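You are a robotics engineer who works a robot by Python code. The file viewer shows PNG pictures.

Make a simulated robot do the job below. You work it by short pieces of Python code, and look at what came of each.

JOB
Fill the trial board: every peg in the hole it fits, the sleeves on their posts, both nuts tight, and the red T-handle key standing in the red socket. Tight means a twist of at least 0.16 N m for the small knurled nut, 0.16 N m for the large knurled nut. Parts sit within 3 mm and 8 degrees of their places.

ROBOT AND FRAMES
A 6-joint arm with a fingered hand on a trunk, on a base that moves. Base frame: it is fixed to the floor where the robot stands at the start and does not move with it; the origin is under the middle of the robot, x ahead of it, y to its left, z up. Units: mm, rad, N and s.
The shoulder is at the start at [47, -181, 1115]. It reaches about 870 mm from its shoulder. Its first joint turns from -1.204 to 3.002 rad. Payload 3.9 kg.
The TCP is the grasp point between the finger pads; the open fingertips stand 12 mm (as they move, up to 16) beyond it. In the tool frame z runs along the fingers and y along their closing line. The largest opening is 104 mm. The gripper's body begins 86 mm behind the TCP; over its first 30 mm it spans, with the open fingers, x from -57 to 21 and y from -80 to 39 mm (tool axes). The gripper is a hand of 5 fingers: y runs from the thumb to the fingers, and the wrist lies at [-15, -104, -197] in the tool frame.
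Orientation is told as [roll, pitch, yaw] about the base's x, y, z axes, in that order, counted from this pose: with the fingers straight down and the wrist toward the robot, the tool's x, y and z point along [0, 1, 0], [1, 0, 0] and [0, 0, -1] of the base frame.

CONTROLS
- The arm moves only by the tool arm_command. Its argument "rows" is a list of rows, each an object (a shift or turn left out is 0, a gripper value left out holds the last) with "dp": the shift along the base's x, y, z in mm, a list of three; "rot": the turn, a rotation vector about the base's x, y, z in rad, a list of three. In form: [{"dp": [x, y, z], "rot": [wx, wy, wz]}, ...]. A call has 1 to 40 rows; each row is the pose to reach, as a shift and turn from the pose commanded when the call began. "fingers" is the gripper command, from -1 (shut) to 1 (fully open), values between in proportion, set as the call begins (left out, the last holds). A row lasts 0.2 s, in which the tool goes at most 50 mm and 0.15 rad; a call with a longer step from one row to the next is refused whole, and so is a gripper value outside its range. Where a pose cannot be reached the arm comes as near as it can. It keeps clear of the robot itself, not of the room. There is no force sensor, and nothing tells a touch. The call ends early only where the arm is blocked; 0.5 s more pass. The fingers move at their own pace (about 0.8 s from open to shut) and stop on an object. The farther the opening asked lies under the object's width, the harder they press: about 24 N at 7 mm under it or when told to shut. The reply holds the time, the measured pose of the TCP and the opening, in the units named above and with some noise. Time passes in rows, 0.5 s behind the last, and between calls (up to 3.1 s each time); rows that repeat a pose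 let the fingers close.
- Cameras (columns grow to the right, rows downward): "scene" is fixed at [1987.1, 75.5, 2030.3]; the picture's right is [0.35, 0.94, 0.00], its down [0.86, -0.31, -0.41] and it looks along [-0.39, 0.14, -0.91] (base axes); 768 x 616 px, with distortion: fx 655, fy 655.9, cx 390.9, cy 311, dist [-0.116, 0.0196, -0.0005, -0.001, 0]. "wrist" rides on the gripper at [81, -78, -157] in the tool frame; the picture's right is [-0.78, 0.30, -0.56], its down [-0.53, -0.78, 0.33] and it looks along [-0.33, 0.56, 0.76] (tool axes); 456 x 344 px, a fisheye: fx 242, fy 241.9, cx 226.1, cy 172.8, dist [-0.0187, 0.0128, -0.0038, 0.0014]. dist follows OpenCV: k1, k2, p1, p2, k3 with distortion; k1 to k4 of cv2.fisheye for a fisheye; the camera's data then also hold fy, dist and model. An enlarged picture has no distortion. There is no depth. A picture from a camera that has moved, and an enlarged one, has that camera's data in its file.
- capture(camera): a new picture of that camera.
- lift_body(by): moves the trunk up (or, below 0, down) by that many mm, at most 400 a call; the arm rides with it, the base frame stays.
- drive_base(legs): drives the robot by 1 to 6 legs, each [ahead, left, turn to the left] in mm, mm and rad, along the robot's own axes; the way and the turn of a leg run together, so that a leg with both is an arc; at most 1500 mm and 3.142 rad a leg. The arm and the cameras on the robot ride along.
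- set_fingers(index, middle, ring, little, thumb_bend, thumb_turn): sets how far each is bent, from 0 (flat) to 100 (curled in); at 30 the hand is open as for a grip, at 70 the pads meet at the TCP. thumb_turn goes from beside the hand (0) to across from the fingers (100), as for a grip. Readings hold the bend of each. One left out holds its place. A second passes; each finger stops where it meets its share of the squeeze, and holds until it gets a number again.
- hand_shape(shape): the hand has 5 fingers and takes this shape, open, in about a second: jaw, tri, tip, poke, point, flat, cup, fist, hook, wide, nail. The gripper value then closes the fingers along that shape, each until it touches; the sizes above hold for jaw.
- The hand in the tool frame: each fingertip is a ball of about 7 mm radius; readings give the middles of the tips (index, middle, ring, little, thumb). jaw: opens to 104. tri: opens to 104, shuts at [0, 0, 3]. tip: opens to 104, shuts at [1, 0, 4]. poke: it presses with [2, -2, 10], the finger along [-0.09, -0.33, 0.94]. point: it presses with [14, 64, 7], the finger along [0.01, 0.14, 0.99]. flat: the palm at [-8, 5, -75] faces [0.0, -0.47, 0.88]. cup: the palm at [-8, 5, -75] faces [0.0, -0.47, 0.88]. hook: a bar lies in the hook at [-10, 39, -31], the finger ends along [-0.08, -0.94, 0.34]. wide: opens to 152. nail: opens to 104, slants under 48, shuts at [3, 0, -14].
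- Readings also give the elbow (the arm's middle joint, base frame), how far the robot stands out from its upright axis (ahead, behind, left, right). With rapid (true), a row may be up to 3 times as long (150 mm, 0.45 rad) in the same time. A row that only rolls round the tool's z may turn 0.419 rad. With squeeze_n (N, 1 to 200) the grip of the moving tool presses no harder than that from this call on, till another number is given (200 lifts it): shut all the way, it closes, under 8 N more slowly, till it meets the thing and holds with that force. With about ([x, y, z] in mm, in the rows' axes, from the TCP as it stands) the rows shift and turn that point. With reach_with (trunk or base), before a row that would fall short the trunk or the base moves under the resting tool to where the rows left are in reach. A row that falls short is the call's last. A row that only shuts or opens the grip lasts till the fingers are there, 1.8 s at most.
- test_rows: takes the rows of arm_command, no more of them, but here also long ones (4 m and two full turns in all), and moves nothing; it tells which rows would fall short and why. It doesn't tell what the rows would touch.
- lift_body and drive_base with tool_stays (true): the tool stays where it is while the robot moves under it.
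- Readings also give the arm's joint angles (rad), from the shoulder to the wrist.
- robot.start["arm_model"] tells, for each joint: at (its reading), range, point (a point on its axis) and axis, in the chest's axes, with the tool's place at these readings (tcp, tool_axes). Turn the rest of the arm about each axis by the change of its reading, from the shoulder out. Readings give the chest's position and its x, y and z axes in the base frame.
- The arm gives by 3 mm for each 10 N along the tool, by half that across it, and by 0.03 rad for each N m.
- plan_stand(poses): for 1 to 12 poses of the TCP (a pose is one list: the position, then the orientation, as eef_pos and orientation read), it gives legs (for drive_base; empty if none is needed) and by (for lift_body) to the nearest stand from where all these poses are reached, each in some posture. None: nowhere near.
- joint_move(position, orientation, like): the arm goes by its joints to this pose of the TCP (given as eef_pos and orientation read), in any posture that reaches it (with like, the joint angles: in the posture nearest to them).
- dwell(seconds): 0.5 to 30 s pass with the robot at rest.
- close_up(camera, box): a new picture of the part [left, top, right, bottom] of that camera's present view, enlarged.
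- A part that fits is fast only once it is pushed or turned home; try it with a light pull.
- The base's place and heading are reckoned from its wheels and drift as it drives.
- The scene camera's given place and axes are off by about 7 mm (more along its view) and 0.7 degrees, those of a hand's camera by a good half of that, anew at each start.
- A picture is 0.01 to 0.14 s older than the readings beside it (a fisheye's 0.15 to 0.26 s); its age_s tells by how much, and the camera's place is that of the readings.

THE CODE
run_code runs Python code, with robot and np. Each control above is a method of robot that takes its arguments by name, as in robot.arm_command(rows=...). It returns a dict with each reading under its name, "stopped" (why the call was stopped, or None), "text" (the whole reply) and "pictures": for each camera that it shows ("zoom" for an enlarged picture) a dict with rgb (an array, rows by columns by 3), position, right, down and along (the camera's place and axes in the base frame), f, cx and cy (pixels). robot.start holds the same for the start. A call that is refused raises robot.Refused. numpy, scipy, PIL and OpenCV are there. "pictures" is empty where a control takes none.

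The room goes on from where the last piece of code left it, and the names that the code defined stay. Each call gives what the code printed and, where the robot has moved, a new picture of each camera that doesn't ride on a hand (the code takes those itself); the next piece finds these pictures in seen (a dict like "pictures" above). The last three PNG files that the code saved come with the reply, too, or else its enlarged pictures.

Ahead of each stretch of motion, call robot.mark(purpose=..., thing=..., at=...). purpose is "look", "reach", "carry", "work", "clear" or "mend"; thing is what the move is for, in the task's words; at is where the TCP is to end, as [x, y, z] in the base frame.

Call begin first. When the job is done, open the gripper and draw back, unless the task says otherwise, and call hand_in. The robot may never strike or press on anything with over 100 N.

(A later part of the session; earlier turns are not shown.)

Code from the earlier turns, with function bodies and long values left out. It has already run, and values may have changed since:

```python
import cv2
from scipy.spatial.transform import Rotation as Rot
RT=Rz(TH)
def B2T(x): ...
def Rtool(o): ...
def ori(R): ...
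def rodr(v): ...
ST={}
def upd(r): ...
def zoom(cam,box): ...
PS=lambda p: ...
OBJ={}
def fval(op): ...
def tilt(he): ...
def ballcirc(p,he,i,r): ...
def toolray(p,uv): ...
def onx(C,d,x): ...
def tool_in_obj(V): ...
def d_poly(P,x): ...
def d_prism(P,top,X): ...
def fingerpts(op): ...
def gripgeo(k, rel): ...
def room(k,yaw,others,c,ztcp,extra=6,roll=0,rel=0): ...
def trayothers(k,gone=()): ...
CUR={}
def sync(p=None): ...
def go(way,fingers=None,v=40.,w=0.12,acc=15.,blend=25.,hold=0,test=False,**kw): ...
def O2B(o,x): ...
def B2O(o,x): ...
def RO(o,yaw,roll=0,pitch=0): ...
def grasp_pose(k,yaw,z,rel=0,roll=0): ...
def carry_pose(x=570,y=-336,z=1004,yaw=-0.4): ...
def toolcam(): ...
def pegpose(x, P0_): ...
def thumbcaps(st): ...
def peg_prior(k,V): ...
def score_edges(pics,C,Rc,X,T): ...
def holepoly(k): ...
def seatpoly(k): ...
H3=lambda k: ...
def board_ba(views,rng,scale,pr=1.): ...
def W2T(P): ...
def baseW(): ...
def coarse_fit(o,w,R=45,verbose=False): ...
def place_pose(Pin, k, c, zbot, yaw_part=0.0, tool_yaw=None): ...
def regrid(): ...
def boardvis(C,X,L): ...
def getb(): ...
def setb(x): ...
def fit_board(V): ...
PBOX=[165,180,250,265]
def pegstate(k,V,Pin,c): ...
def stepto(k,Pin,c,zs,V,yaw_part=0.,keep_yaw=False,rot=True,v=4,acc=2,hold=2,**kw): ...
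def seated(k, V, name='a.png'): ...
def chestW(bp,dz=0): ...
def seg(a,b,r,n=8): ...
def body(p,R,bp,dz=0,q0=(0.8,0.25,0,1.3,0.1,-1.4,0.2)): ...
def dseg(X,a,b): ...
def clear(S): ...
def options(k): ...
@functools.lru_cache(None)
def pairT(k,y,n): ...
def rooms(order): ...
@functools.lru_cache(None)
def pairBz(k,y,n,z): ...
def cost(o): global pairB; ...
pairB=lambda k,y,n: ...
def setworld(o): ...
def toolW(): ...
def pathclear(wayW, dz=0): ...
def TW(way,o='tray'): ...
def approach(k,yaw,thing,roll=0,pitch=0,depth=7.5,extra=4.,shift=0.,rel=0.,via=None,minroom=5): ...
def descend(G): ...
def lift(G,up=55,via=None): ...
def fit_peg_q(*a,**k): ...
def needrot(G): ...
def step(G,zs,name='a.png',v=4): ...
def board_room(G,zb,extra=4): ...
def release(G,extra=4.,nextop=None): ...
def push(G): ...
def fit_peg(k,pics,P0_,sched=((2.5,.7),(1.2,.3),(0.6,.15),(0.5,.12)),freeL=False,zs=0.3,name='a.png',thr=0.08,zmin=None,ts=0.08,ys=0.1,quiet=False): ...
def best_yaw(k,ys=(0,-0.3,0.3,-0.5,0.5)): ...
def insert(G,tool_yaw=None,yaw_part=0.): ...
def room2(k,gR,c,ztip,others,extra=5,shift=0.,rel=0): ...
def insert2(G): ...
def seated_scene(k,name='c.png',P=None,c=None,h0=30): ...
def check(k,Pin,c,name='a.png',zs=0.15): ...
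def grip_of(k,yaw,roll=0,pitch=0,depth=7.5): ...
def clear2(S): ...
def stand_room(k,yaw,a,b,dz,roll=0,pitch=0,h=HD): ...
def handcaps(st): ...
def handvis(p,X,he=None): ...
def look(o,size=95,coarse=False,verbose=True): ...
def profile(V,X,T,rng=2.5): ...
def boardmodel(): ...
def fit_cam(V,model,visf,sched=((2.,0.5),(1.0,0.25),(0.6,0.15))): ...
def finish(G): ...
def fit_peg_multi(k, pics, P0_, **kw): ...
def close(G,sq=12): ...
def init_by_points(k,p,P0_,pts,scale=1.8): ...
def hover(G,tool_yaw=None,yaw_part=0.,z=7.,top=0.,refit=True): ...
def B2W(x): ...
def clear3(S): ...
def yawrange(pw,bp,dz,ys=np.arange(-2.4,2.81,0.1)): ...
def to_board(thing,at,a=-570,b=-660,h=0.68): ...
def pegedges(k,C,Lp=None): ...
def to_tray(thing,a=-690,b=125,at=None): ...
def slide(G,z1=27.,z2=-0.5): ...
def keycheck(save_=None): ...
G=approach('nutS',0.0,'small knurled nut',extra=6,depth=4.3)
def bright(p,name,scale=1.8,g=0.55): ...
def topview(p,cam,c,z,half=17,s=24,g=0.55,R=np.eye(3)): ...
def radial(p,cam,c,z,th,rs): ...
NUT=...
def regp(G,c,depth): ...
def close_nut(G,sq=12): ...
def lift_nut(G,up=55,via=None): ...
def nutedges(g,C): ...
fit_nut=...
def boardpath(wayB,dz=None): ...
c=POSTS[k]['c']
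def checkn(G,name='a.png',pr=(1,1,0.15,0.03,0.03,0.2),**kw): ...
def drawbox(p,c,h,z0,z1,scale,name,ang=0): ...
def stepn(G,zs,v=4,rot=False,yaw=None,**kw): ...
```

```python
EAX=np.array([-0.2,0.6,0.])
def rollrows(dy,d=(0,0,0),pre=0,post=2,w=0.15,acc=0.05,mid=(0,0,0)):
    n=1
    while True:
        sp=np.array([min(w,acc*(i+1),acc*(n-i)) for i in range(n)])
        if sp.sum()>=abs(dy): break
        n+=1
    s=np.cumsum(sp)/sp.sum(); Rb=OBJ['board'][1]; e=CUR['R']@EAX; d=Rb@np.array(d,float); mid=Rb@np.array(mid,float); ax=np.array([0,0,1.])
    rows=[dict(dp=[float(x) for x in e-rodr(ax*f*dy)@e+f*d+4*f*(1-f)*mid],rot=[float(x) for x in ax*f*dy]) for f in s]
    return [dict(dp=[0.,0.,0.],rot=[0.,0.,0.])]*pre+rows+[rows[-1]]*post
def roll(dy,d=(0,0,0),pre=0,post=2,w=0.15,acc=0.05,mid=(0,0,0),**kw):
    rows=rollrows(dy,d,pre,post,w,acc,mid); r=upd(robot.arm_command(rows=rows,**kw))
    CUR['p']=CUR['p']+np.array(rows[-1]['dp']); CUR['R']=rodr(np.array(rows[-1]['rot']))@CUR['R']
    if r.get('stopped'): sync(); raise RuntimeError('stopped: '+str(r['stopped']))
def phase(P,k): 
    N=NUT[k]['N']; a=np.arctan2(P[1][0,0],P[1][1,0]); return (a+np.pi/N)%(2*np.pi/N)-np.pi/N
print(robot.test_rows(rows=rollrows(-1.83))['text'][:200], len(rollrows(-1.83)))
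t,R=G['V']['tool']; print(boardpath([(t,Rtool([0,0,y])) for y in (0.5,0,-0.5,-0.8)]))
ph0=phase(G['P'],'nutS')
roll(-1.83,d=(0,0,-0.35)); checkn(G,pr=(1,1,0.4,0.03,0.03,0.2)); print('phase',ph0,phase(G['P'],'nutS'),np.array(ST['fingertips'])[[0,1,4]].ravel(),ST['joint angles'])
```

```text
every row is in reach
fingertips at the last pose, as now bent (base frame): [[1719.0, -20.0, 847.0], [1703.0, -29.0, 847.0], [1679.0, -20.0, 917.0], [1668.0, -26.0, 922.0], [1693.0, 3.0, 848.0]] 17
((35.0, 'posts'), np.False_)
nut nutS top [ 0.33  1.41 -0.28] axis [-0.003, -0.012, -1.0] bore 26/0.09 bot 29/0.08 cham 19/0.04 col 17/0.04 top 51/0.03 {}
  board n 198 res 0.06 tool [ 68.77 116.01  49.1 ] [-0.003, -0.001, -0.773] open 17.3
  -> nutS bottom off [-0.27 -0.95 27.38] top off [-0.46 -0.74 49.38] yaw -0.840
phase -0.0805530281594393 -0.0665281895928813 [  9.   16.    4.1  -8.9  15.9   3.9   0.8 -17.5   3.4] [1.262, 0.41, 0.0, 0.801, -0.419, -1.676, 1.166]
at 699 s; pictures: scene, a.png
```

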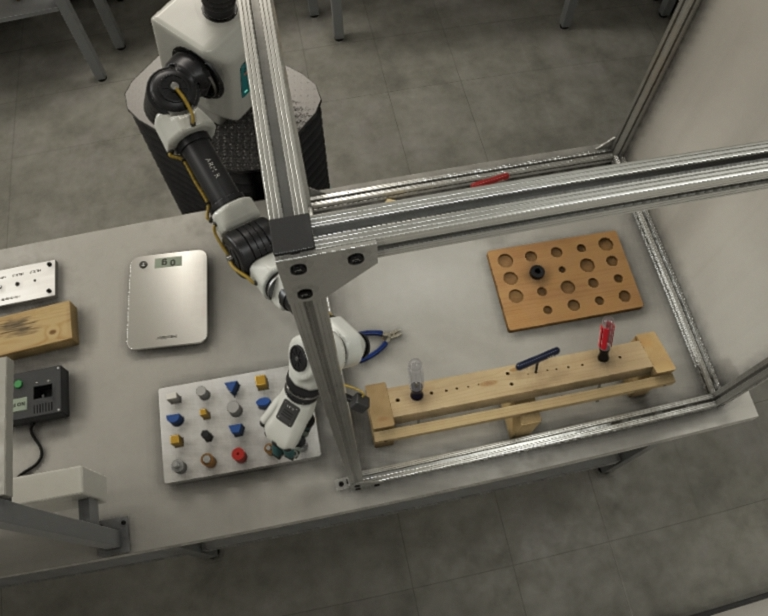

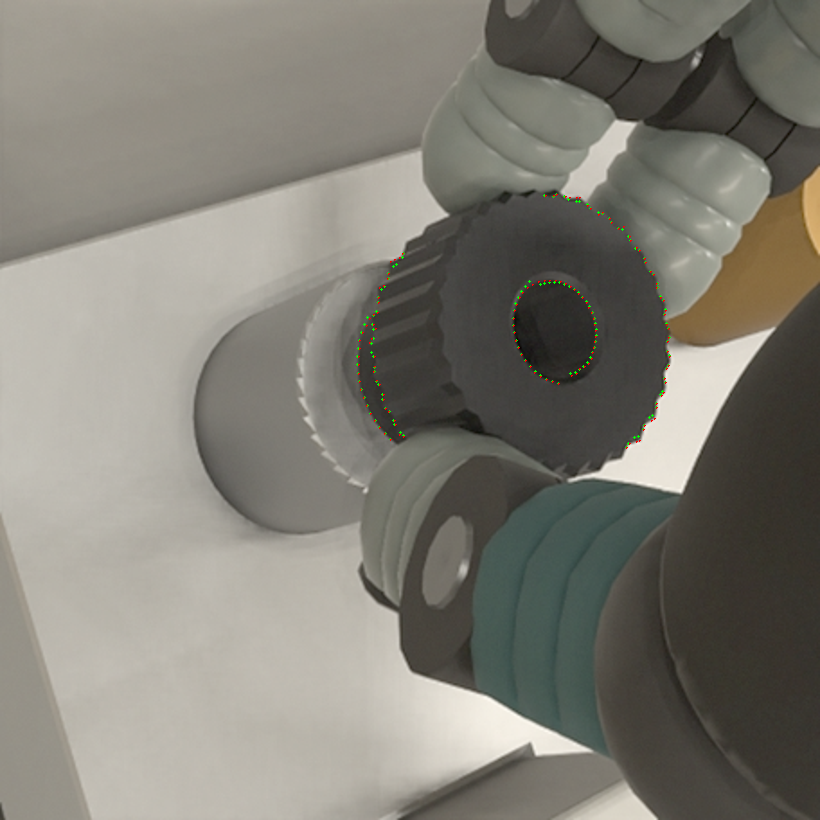

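```python
def nutz(G,z0,name=None):
    k=G['k']; V=G['V']; P=fit_nut(k,G['pic'],(np.r_[G['c'],z0],np.eye(3)),cam=V['cam'],pr=(0.15,0.15,2,0.005,0.005,0.2),sched=((1.5,.5),(0.8,.25),(0.5,.15),(0.35,.1)),name=name,quiet=True)
    N=NUT[k]['N']; a=np.arctan2(P[1][1,0],P[1][0,0]); return P[0][2],(a+np.pi/N)%(2*np.pi/N)-np.pi/N,P[0][:2]-G['c']
def wrapN(a,k): N=NUT[k]['N']; return (a+np.pi/N)%(2*np.pi/N)-np.pi/N
def meas(G,name=None):
    V=look('board',verbose=False); G['V']=V; G['pic']=zoom('wrist',PBOX); z,ph,dxy=nutz(G,G['z'],name); G['z']=z; t,R=V['tool']
    e=(t+R@EAX)[:2]-G['c']; return dict(z=z,ph=ph,e=e,tz=t[2],yaw=ori(R)[2],dxy=dxy,tilt=ori(R)[:2])
def back(G,dy,d,name=None):
    roll(dy,d=d,pre=1,post=1,fingers=fval(G['op']+9)); m=meas(G,name); l=G['m']; G['m']=m
    print('back: nut top %.2f moved %.3f | tool err %s z %.1f yaw %.3f tilt %s open %.1f'%(m['z'],wrapN(m['ph']-l['ph'],G['k']),m['e'].round(2),m['tz'],m['yaw'],m['tilt'].round(3).tolist(),ST['opening'])); return m
def fwd(G,dy,d,sq=12,name=None,**kw):
    roll(dy,d=d,pre=2,post=1,fingers=-1,squeeze_n=sq,**kw); m=meas(G,name); l=G['m']; G['m']=m; m['slip']=wrapN((m['ph']-l['ph'])-(m['yaw']-l['yaw']),G['k'])
    print('turn: nut top %.2f slip %.3f | tool err %s z %.1f yaw %.3f open %.1f t %.0f'%(m['z'],m['slip'],m['e'].round(2),m['tz'],m['yaw'],ST['opening'],ST['t'])); return m
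G['z']=50.; G['m']=meas(G,'a.png'); print(G['m'])
m=back(G,1.85,(0.6,0.2,1.3),'b.png')
```

```text
{'z': np.float64(50.446902567822484), 'ph': np.float64(-0.011869555003917301), 'e': array([-1.5, -0.5]), 'tz': np.float64(49.279579002027305), 'yaw': np.float64(-0.7725857362699433), 'dxy': array([-0.34, -0.07]), 'tilt': array([-0., -0.])}
back: nut top 50.51 moved -0.014 | tool err [ 0.52 -0.38] z 49.3 yaw 1.040 tilt [-0.0, -0.001] open 32.1
at 703 s; pictures: scene, a.png, b.png
```

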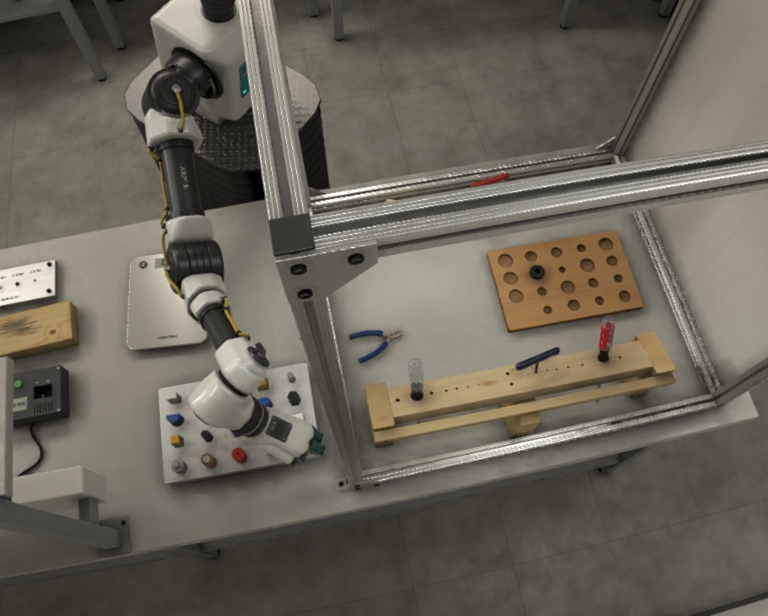

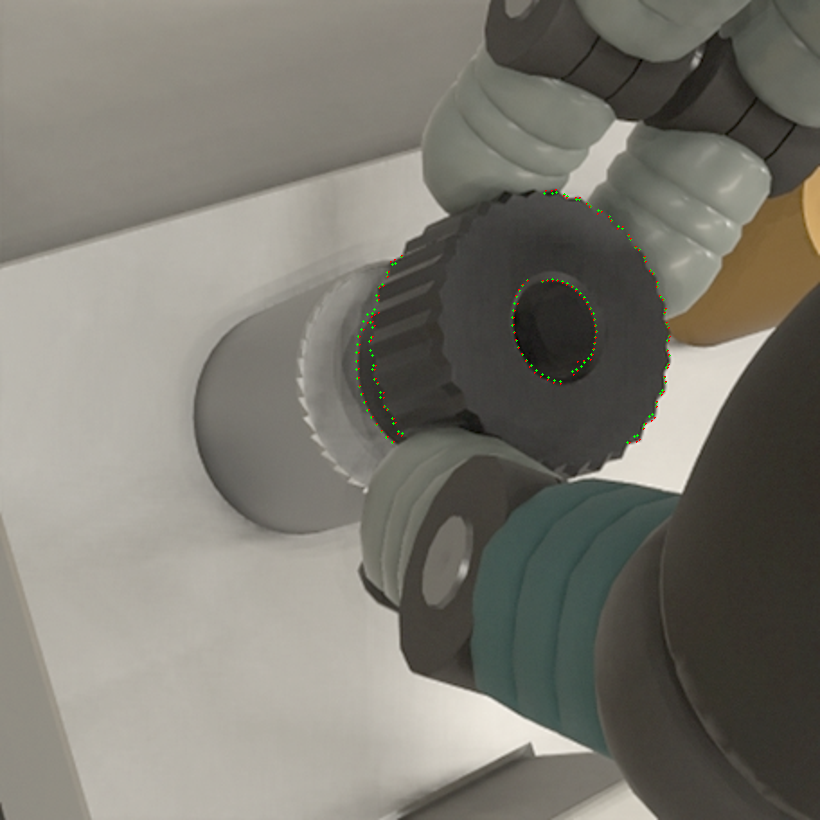

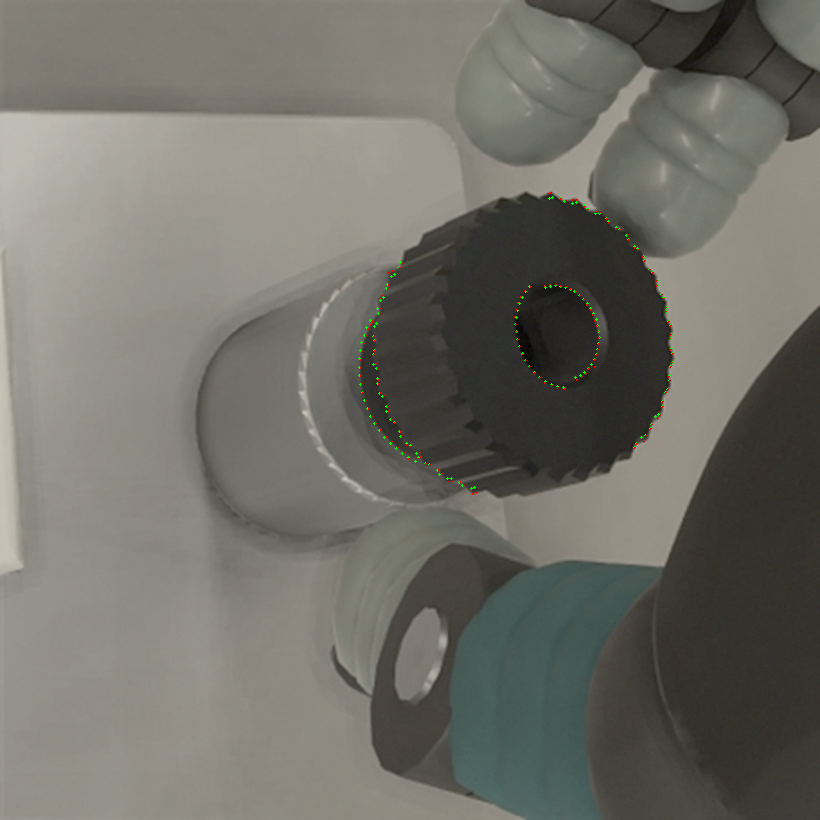

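```python
DEL=np.array([-1.2,0.0]); YH,YL=1.08,-0.8; LOG=[]
def cyc_f(G,sq=12,name=None,pitch=1.25,**kw):
    m=G['m']; dy=YL-m['yaw']; r=fwd(G,dy,np.r_[-0.7*m['e']-DEL,pitch*dy/2/np.pi],sq=sq,name=name,**kw); LOG.append(r); return r
def cyc_b(G,name=None,grip=1.2):
    m=G['m']; dz=np.clip(0.7*(m['z']-grip-m['tz']),-1.5,1.5); r=back(G,YH-m['yaw']+0.02,np.r_[-0.6*m['e']+DEL,dz],name=name); LOG.append(r); return r
for i in range(3):
    m=cyc_f(G,name='a.png')
    if abs(m['slip'])>0.05 or i==2: break
    cyc_b(G,name='b.png')
```

```text
turn: nut top 49.98 slip -0.033 | tool err [-0.15 -0.32] z 48.0 yaw -0.748 open 16.8 t 708
back: nut top 50.11 moved -0.018 | tool err [-0.4   0.23] z 48.3 yaw 1.062 tilt [0.001, 0.001] open 30.7
turn: nut top 49.64 slip -0.036 | tool err [-0.48 -0.59] z 49.0 yaw -0.758 open 16.7 t 716
back: nut top 49.84 moved -0.014 | tool err [0.67 0.61] z 48.6 yaw 1.072 tilt [-0.007, -0.001] open 32.3
turn: nut top 49.32 slip 0.065 | tool err [-0.45 -0.71] z 47.2 yaw -0.793 open 17.5 t 725
at 725 s; pictures: scene, b.png, a.png
```

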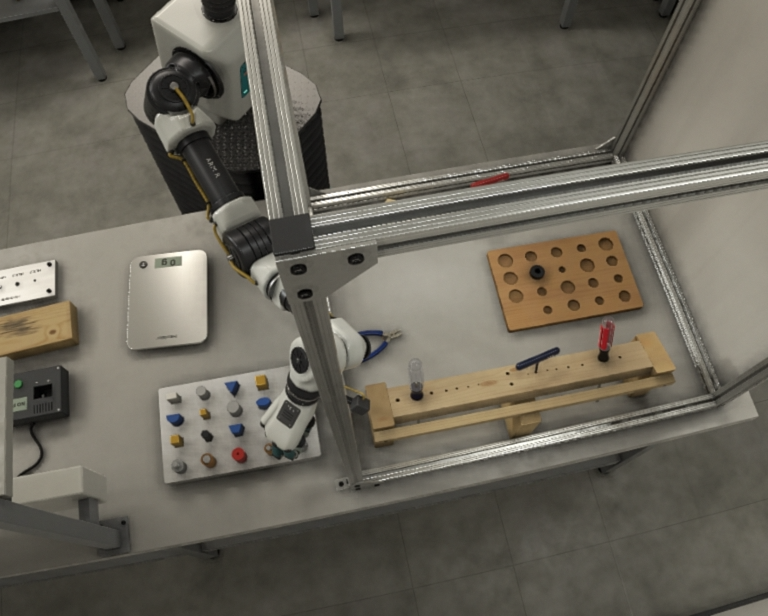

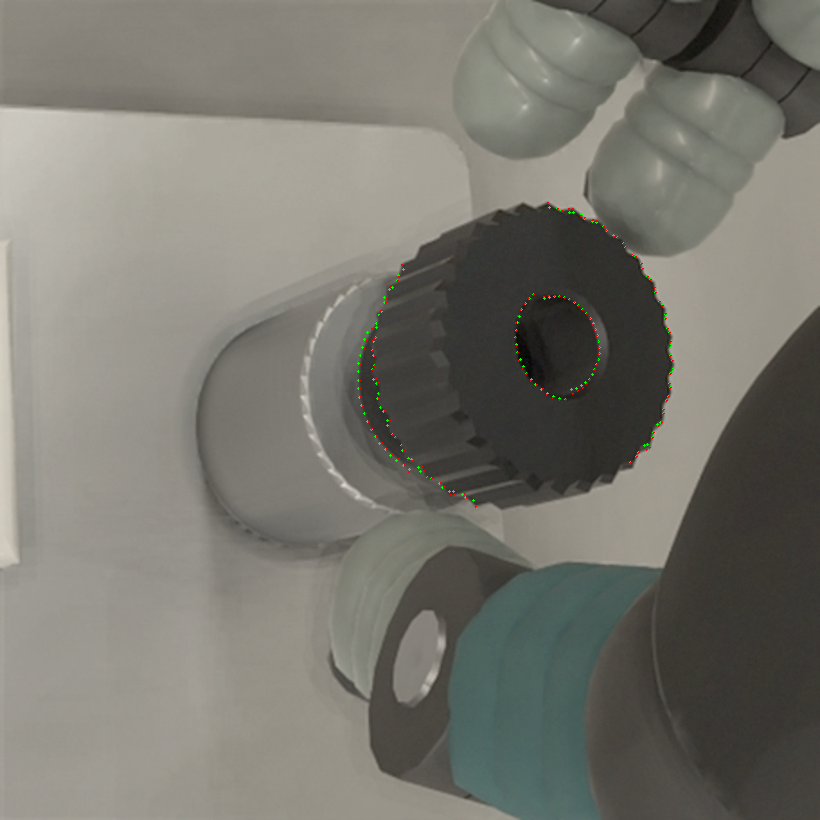

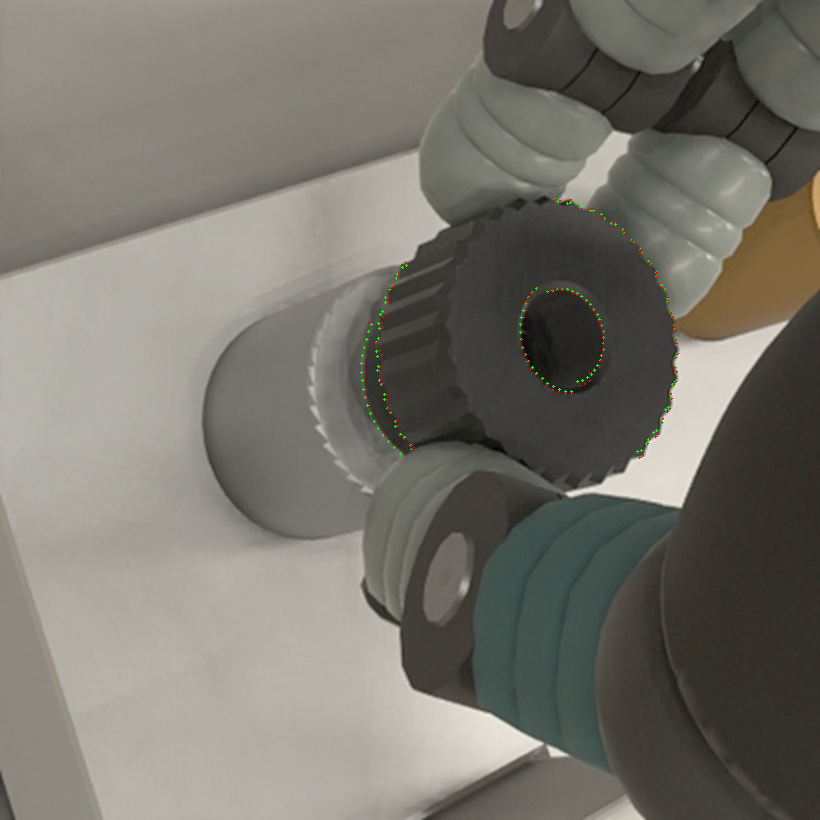

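```python
DEL=np.array([-0.9,-0.3])
for i in range(7):
    cyc_b(G,name='b.png'); z0=[l['z'] for l in LOG if 'slip' in l][-1]; m=cyc_f(G,name='a.png')
    if z0-m['z']<0.12 or m['z']<46.7: break
```

```text
back: nut top 49.46 moved 0.003 | tool err [1.04 0.63] z 48.6 yaw 1.092 tilt [-0.003, 0.0] open 33.8
turn: nut top 49.05 slip 0.005 | tool err [-0.59 -1.04] z 48.6 yaw -0.794 open 20.2 t 734
back: nut top 49.02 moved -0.008 | tool err [0.   1.26] z 48.3 yaw 1.102 tilt [-0.0, -0.0] open 33.5
turn: nut top 48.69 slip -0.026 | tool err [ 0.26 -1.02] z 47.3 yaw -0.777 open 19.8 t 742
back: nut top 48.70 moved -0.026 | tool err [-0.25 -0.57] z 47.1 yaw 1.042 tilt [-0.003, 0.004] open 32.5
turn: nut top 48.22 slip -0.029 | tool err [-0.82  0.12] z 46.6 yaw -0.753 open 18.8 t 751
back: nut top 48.31 moved -0.010 | tool err [0.28 0.45] z 47.0 yaw 1.082 tilt [-0.008, 0.001] open 32.4
turn: nut top 47.80 slip 0.053 | tool err [-0.69 -0.06] z 46.8 yaw -0.795 open 19.6 t 761
back: nut top 47.96 moved 0.003 | tool err [ 0.64 -0.65] z 46.1 yaw 1.078 tilt [-0.008, 0.002] open 32.8
turn: nut top 47.52 slip 0.025 | tool err [-0.56 -0.35] z 45.9 yaw -0.783 open 19.4 t 770
back: nut top 47.58 moved -0.016 | tool err [0.19 0.7 ] z 46.5 yaw 1.090 tilt [-0.001, 0.001] open 33.1
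turn: nut top 47.21 slip 0.019 | tool err [-0.47 -0.17] z 46.3 yaw -0.761 open 20.6 t 778
back: nut top 47.24 moved -0.034 | tool err [0.21 0.67] z 46.4 yaw 1.051 tilt [-0.005, 0.002] open 31.8
turn: nut top 46.60 slip 0.008 | tool err [-0.34 -0.8 ] z 45.7 yaw -0.749 open 17.3 t 786
at 786 s; pictures: scene, b.png, a.png
```

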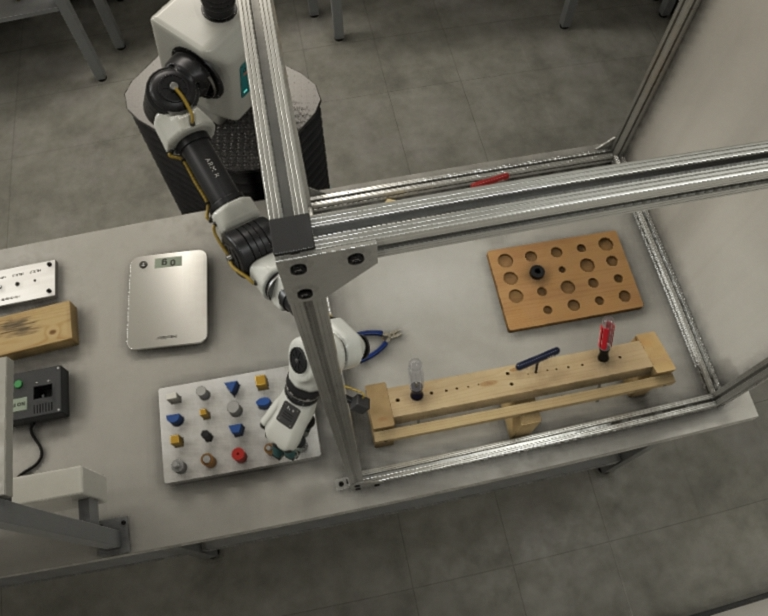

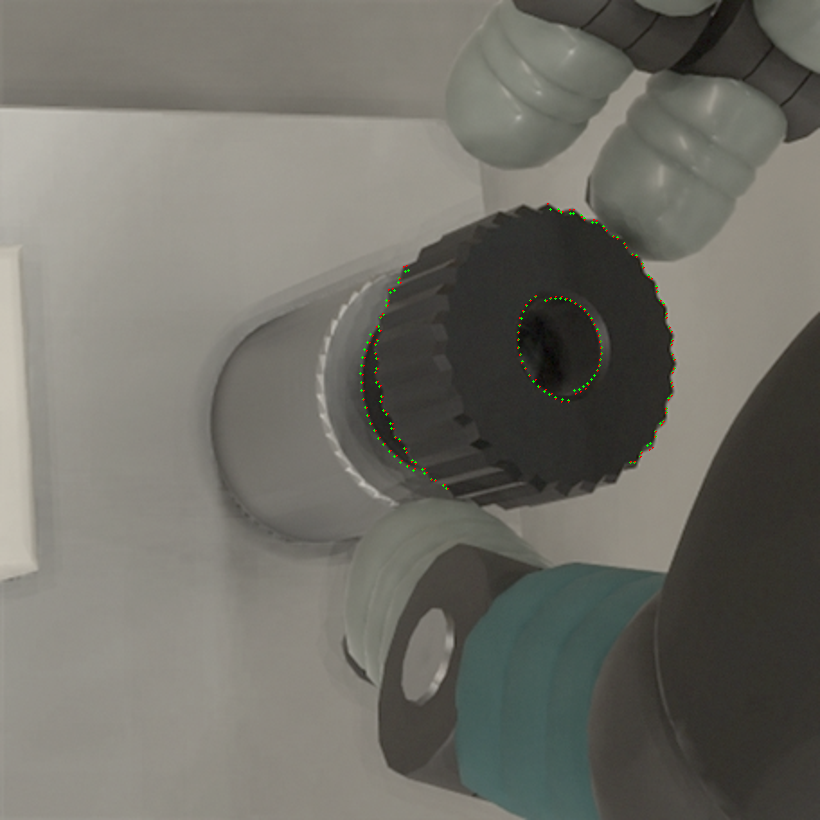

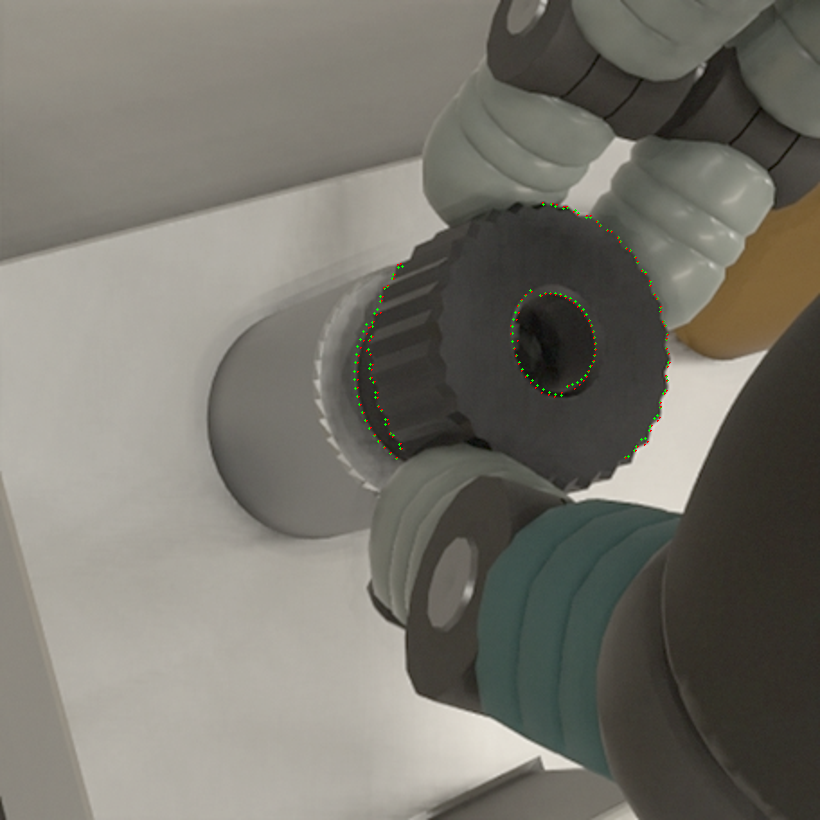

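```python
def boardpose(): return B2T(OBJ['board'][0]).round(1).tolist(),round(float(Rot.from_matrix(RT.T@OBJ['board'][1]).as_euler('xyz')[2]),4)
print(boardpose()); SREF=zoom('scene',[150,350,330,495])
for i in range(2):
    cyc_b(G,name='b.png'); z0=[l['z'] for l in LOG if 'slip' in l][-1]; m=cyc_f(G,name='a.png'); print(boardpose(),np.array(ST['fingertips'])[[0,1,4]].ravel())
    if z0-m['z']<0.12: break
```

```text
([1604.0, 148.7, 804.1], -0.0897)
back: nut top 46.90 moved -0.028 | tool err [ 1.36 -0.07] z 46.4 yaw 1.068 tilt [-0.004, 0.001] open 31.8
turn: nut top 46.37 slip 0.032 | tool err [-0.4  -0.47] z 45.6 yaw -0.780 open 17.8 t 795
([1607.0, 146.9, 802.9], -0.0757) [  9.1  14.9   4.1  -9.1  15.2   4.1  -0.3 -17.1   3. ]
back: nut top 46.43 moved -0.022 | tool err [0.2  0.53] z 45.2 yaw 1.086 tilt [-0.002, -0.001] open 32.6
turn: nut top 45.96 slip 0.010 | tool err [-0.12  0.28] z 44.1 yaw -0.768 open 19.3 t 804
([1603.7, 149.2, 802.7], -0.0974) [  9.9  14.6   3.9  -9.6  16.5   3.8  -0.5 -16.7   2. ]
at 804 s; pictures: scene, b.png, a.png
```

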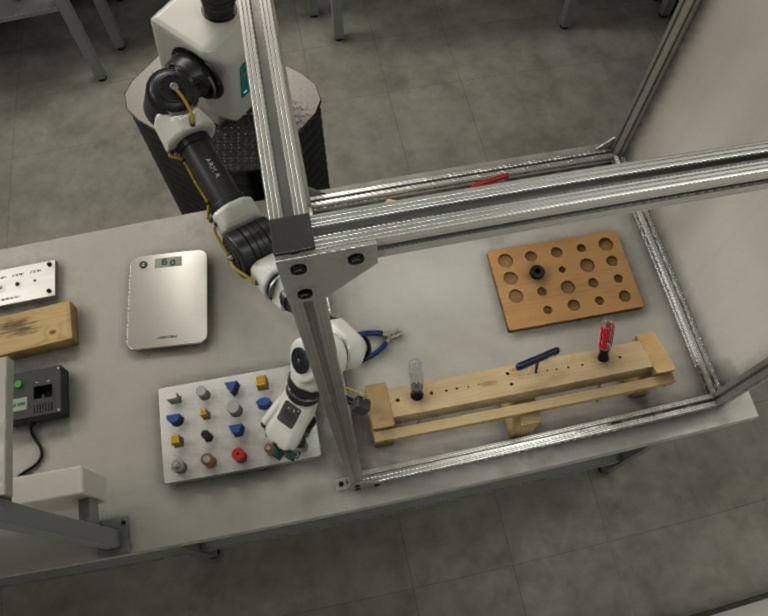

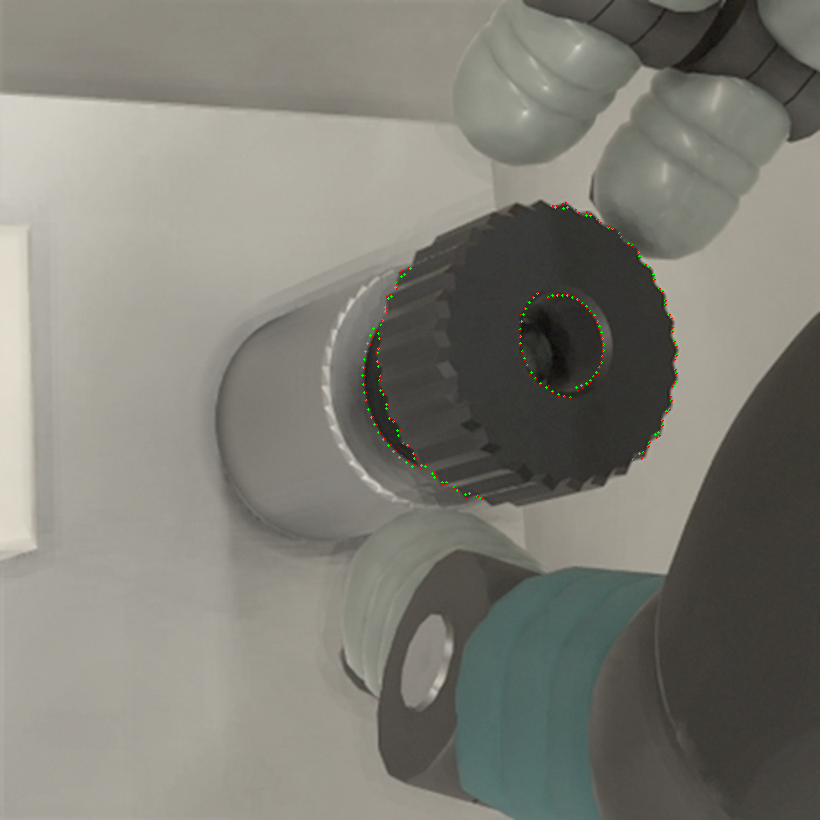

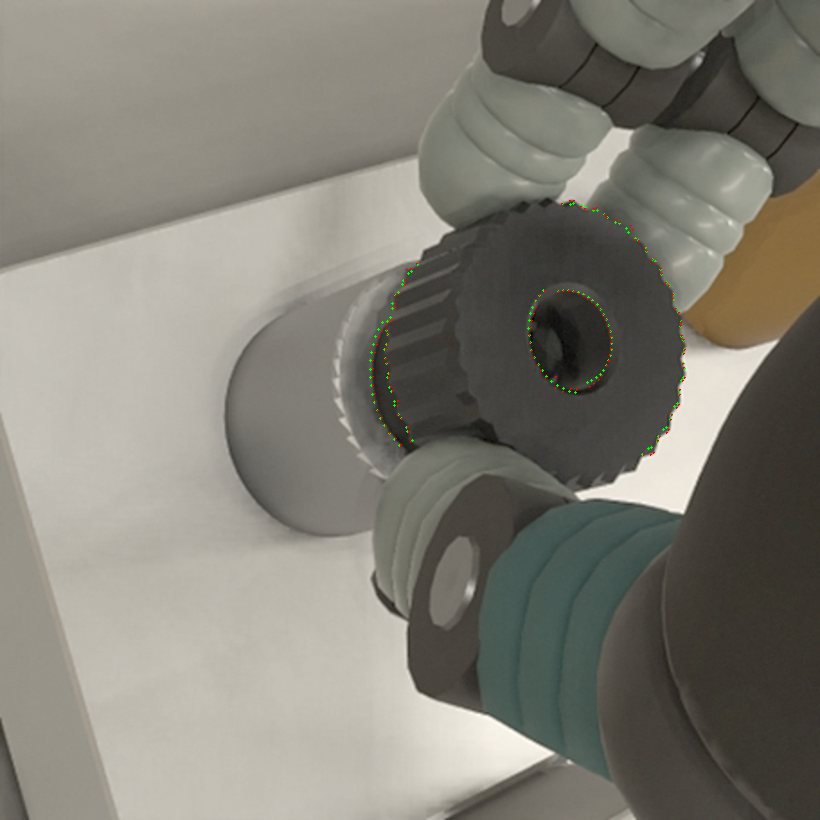

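```python
def board_moved():
    p=zoom('scene',[150,350,330,495]); f=lambda q:cv2.cvtColor(q['rgb'],cv2.COLOR_RGB2GRAY).astype(np.float32); A,B_=f(SREF),f(p); out=[]
    for (x0,y0,x1,y1) in ((20,130,200,330),(40,400,250,590)): out.append(np.round(cv2.phaseCorrelate(A[y0:y1,x0:x1].copy(),B_[y0:y1,x0:x1].copy())[0],1).tolist())
    return out
def more(G,dy,name=None,**kw):
    roll(dy,d=(0,0,0),post=2,**kw); m=meas(G,name); l=G['m']; G['m']=m; m['slip']=wrapN((m['ph']-l['ph'])-(m['yaw']-l['yaw']),G['k'])
    print('more: nut top %.2f hand turned %.3f nut moved (mod tooth) %.3f slip %.3f | tool err %s z %.1f yaw %.3f'%(m['z'],m['yaw']-l['yaw'],wrapN(m['ph']-l['ph'],G['k']),m['slip'],m['e'].round(2),m['tz'],m['yaw']),np.array(ST['fingertips'])[[0,1,4]].ravel()); return m
cyc_b(G,name='b.png',grip=1.8); m0=G['m']
roll(-0.52,d=np.r_[-0.7*m0['e'],0],pre=2,post=2,fingers=-1,squeeze_n=24,w=0.1); m=meas(G,'a.png'); G['m']=m
print('nut top %.2f hand turned %.3f nut moved (mod 0.209) %.3f'%(m['z'],m['yaw']-m0['yaw'],wrapN(m['ph']-m0['ph'],'nutS')),m['e'],m['tz'],ST['opening'],np.array(ST['fingertips'])[[0,1,4]].ravel(),board_moved())
```

```text
back: nut top 44.52 moved 0.012 | tool err [-2.1   1.96] z 43.4 yaw 1.085 tilt [-0.002, 0.004] open 33.3
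nut top 45.79 hand turned -0.534 nut moved (mod 0.209) 0.052 [ 0.37 -0.91] 43.76481471268471 16.9 [  8.5  14.5   3.7  -8.2  15.    4.2   0.  -16.2   2.9] [[-0.0, -0.0], [-0.0, -0.0]]
at 811 s; pictures: scene, b.png, a.png
```

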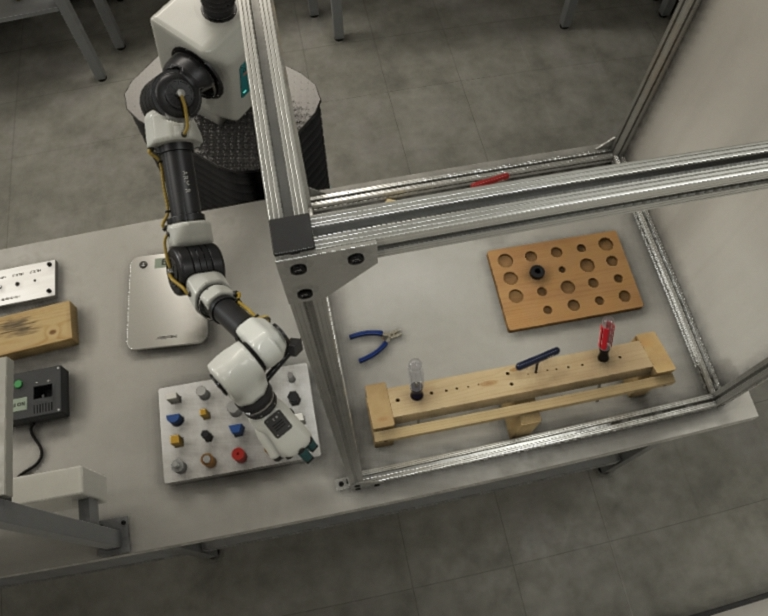

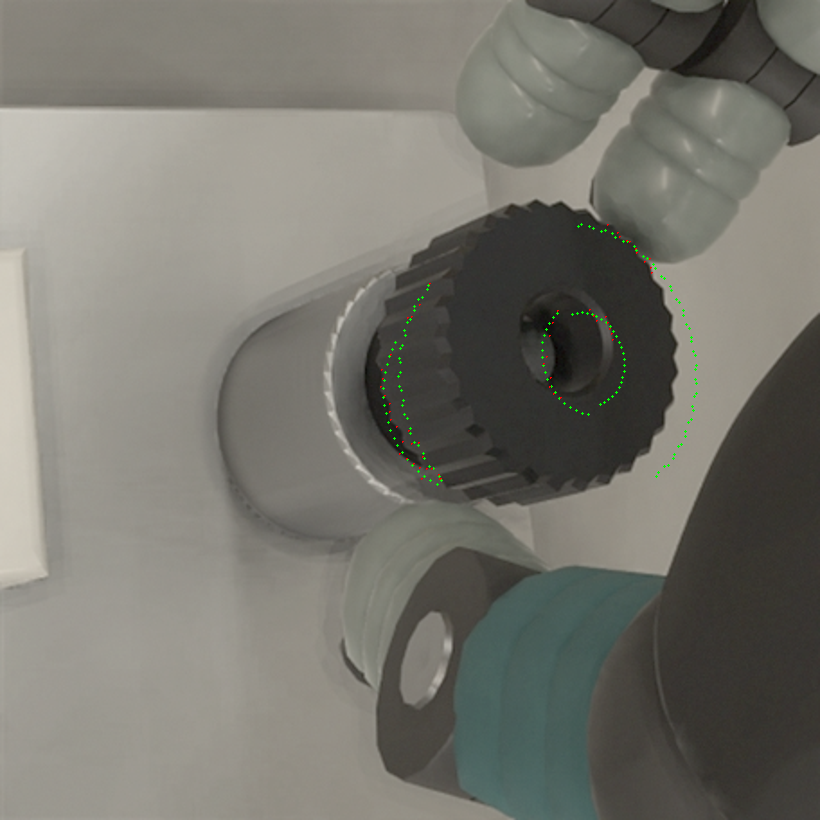

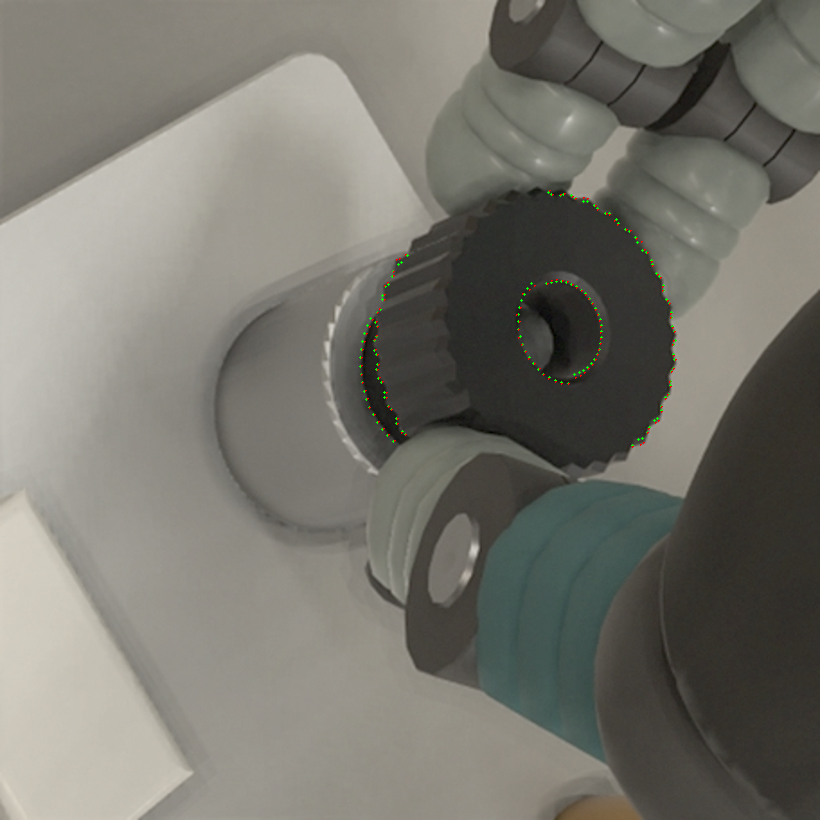

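```python
def more(G,dy,name=None,d=(0,0,0),**kw):
    roll(dy,d=d,post=2,**kw); m=meas(G,name); l=G['m']; G['m']=m; m['slip']=wrapN((m['ph']-l['ph'])-(m['yaw']-l['yaw']),G['k'])
    print('more: nut top %.2f hand turned %.3f nut moved (mod tooth) %.3f slip %.3f | tool err %s z %.1f yaw %.3f'%(m['z'],m['yaw']-l['yaw'],wrapN(m['ph']-l['ph'],G['k']),m['slip'],m['e'].round(2),m['tz'],m['yaw']),np.array(ST['fingertips'])[[0,1,4]].ravel()); return m
m=more(G,-0.52,'a.png',d=(-0.3,0.7,0),w=0.1); print(board_moved())
```

```text
more: nut top 46.06 hand turned -0.516 nut moved (mod tooth) -0.062 slip 0.035 | tool err [-0.14  0.86] z 44.3 yaw 0.034 [  9.5  13.7   2.8  -9.   16.1   3.9  -2.7 -17.1   3.1]
[[-0.0, -0.0], [-0.0, -0.0]]
at 813 s; pictures: scene, a.png
```

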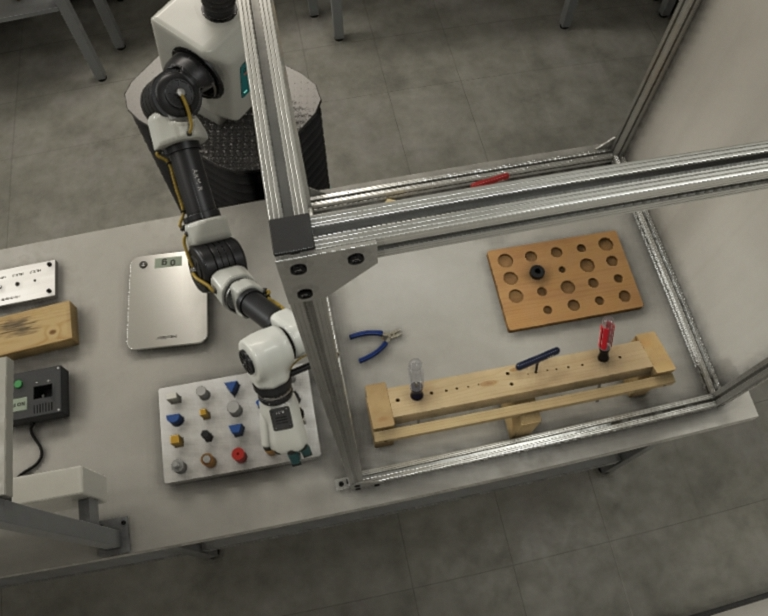

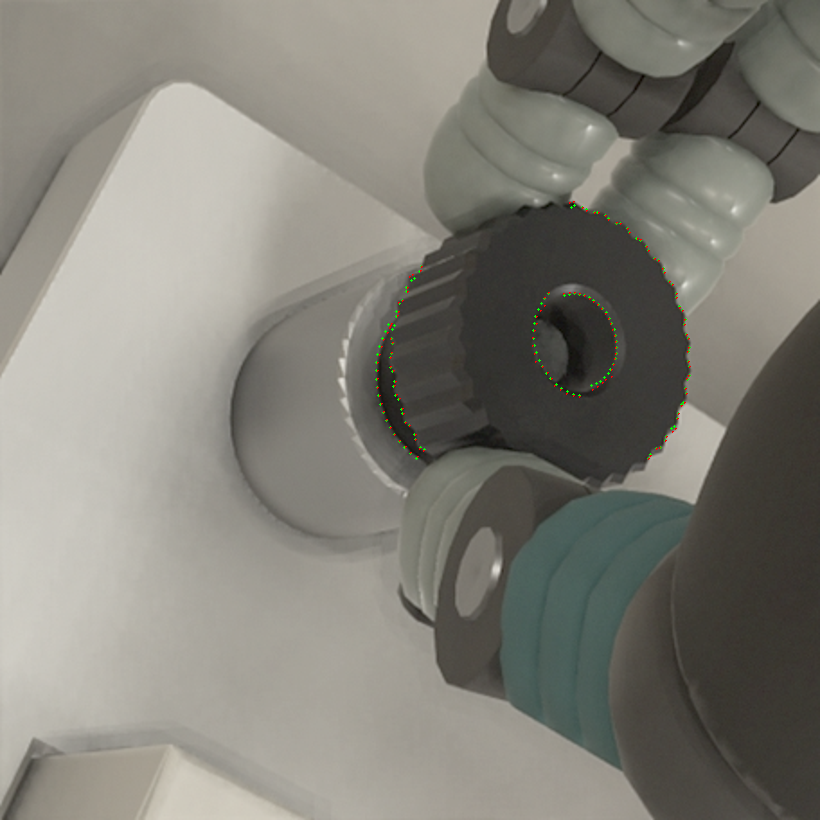

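```python
for i in range(2):
    m=more(G,-0.16,'a.png',w=0.08)
print(board_moved())
```

```text
more: nut top 46.02 hand turned -0.156 nut moved (mod tooth) -0.094 slip 0.062 | tool err [-0.1   0.64] z 44.3 yaw -0.122 [  8.9  13.2   2.8  -9.   16.1   3.9  -0.9 -16.5   2.4]
more: nut top 45.96 hand turned -0.161 nut moved (mod tooth) 0.079 slip 0.031 | tool err [-0.09  0.97] z 44.2 yaw -0.284 [  8.9  13.2   2.8  -9.   16.1   3.9  -0.9 -16.5   2.4]
[[0.0, 0.0], [-0.0, -0.0]]
at 815 s; pictures: scene, a.png
```

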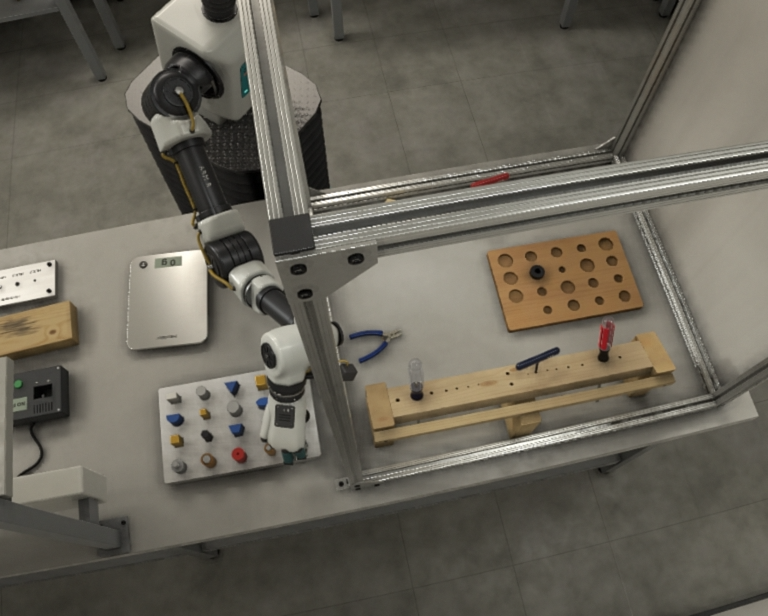

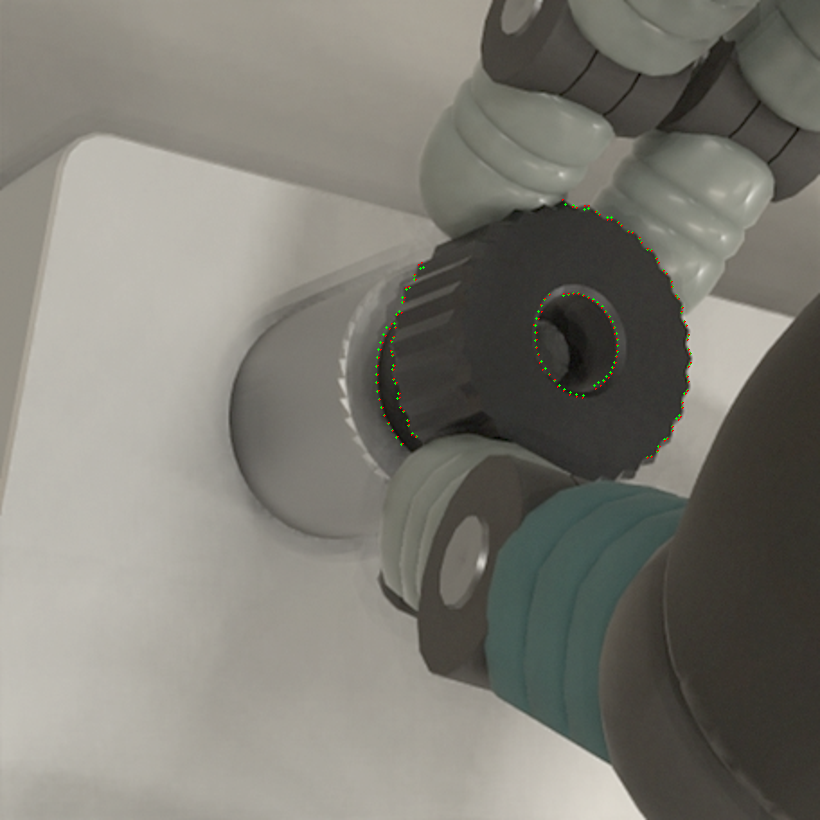

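```python
for i in range(3):
    m=more(G,-0.16,'a.png',w=0.08)
print(board_moved())
```

```text
more: nut top 46.36 hand turned -0.168 nut moved (mod tooth) -0.016 slip -0.058 | tool err [5.23 0.59] z 44.1 yaw -0.451 [  7.4   9.8   3.2 -10.   12.    3.9  13.    6.4  -3.8]
more: nut top 46.37 hand turned -0.155 nut moved (mod tooth) -0.005 slip -0.059 | tool err [5.59 0.56] z 45.6 yaw -0.606 [ 7.6  8.7  2.7 -9.1 12.8  4.8 12.8  5.  -3. ]
more: nut top 46.33 hand turned -0.166 nut moved (mod tooth) -0.002 slip -0.045 | tool err [ 6.12 -1.95] z 46.3 yaw -0.773 [ 6.8  8.   3.5 -5.6 11.3  4.8 12.8  5.  -3. ]
[[0.2, -0.4], [1.1, -0.7]]
at 819 s; pictures: scene, a.png
```

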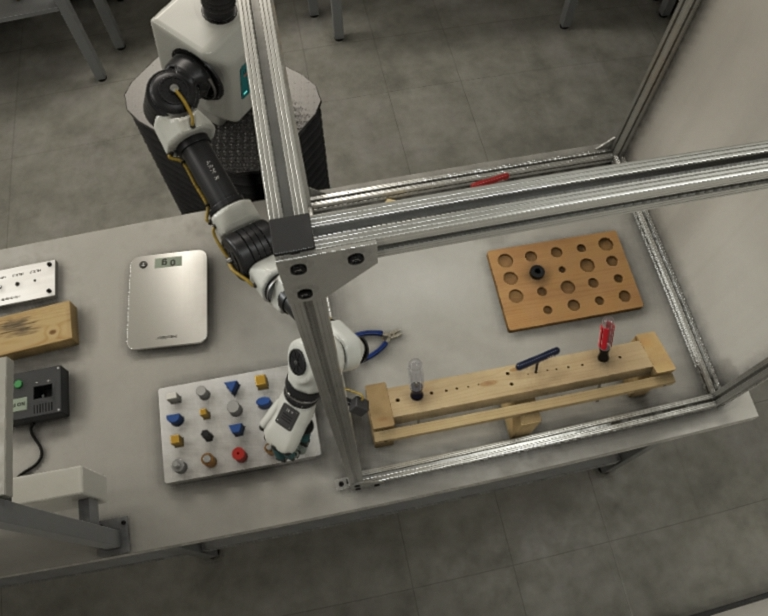

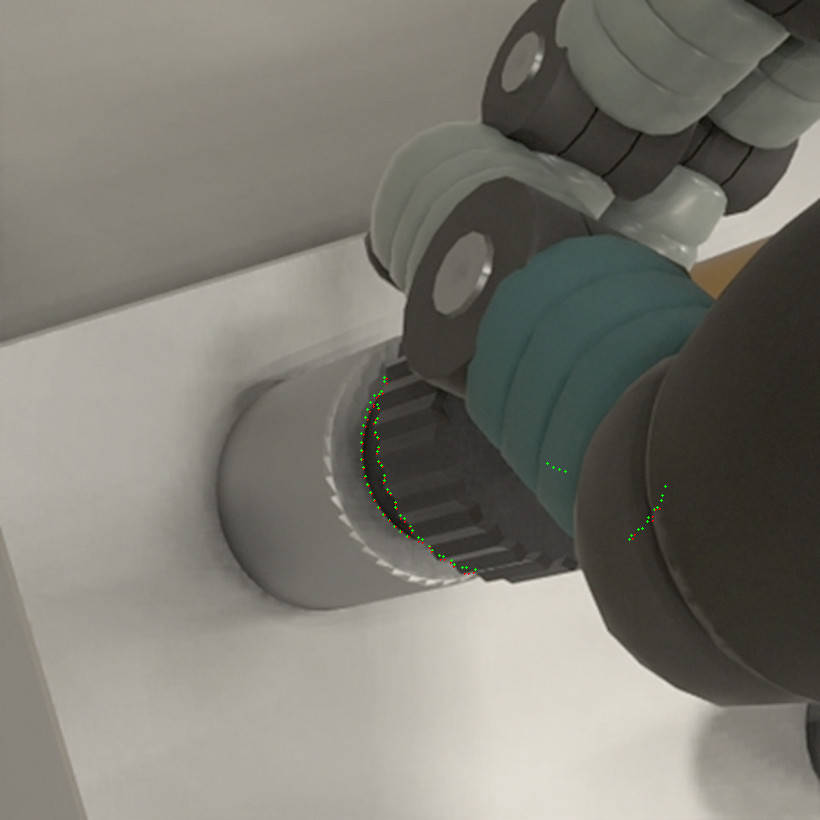

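```python
robot.mark(purpose='mend',thing=G['thing'],at=[float(x) for x in O2B('board',np.r_[G['c'],43])])
rows=rollrows(1.2,d=(0,-0.5,-1.2),pre=0,post=2); n=len(rows)-2
up=[12,13]+list(np.interp(np.arange(n),[0,n-6,n-1],[13,13,0]))+[0,0]
rows=[dict(dp=[0.,0.,0.],rot=[0.,0.,0.])]*2+rows
rows=[dict(dp=[r['dp'][0],r['dp'][1],float(r['dp'][2]+u)],rot=r['rot']) for r,u in zip(rows,up)]
r=upd(robot.arm_command(rows=rows,fingers=fval(G['op']+10))); print(r['stopped']); sync()
G['z']=46.; ph_l=G['m']['ph']; G['m']=m=meas(G,'a.png'); print(m,wrapN(m['ph']-ph_l,'nutS'),np.array(ST['fingertips'])[[0,1,4]].ravel(),board_moved())
```

```text
None
{'z': np.float64(45.70172900325442), 'ph': np.float64(-0.07356601969614017), 'e': array([ 4.14, -3.16]), 'tz': np.float64(42.058932585623296), 'yaw': np.float64(0.40922357341719023), 'dxy': array([0.09, 0.01]), 'tilt': array([-0.,  0.])} -0.013024339816141428 [  9.3  22.8   4.1  -9.8  22.9   3.8   0.3 -24.1   3.3] [[0.7, -0.8], [-0.2, -0.3]]
at 822 s; pictures: scene, a.png
```

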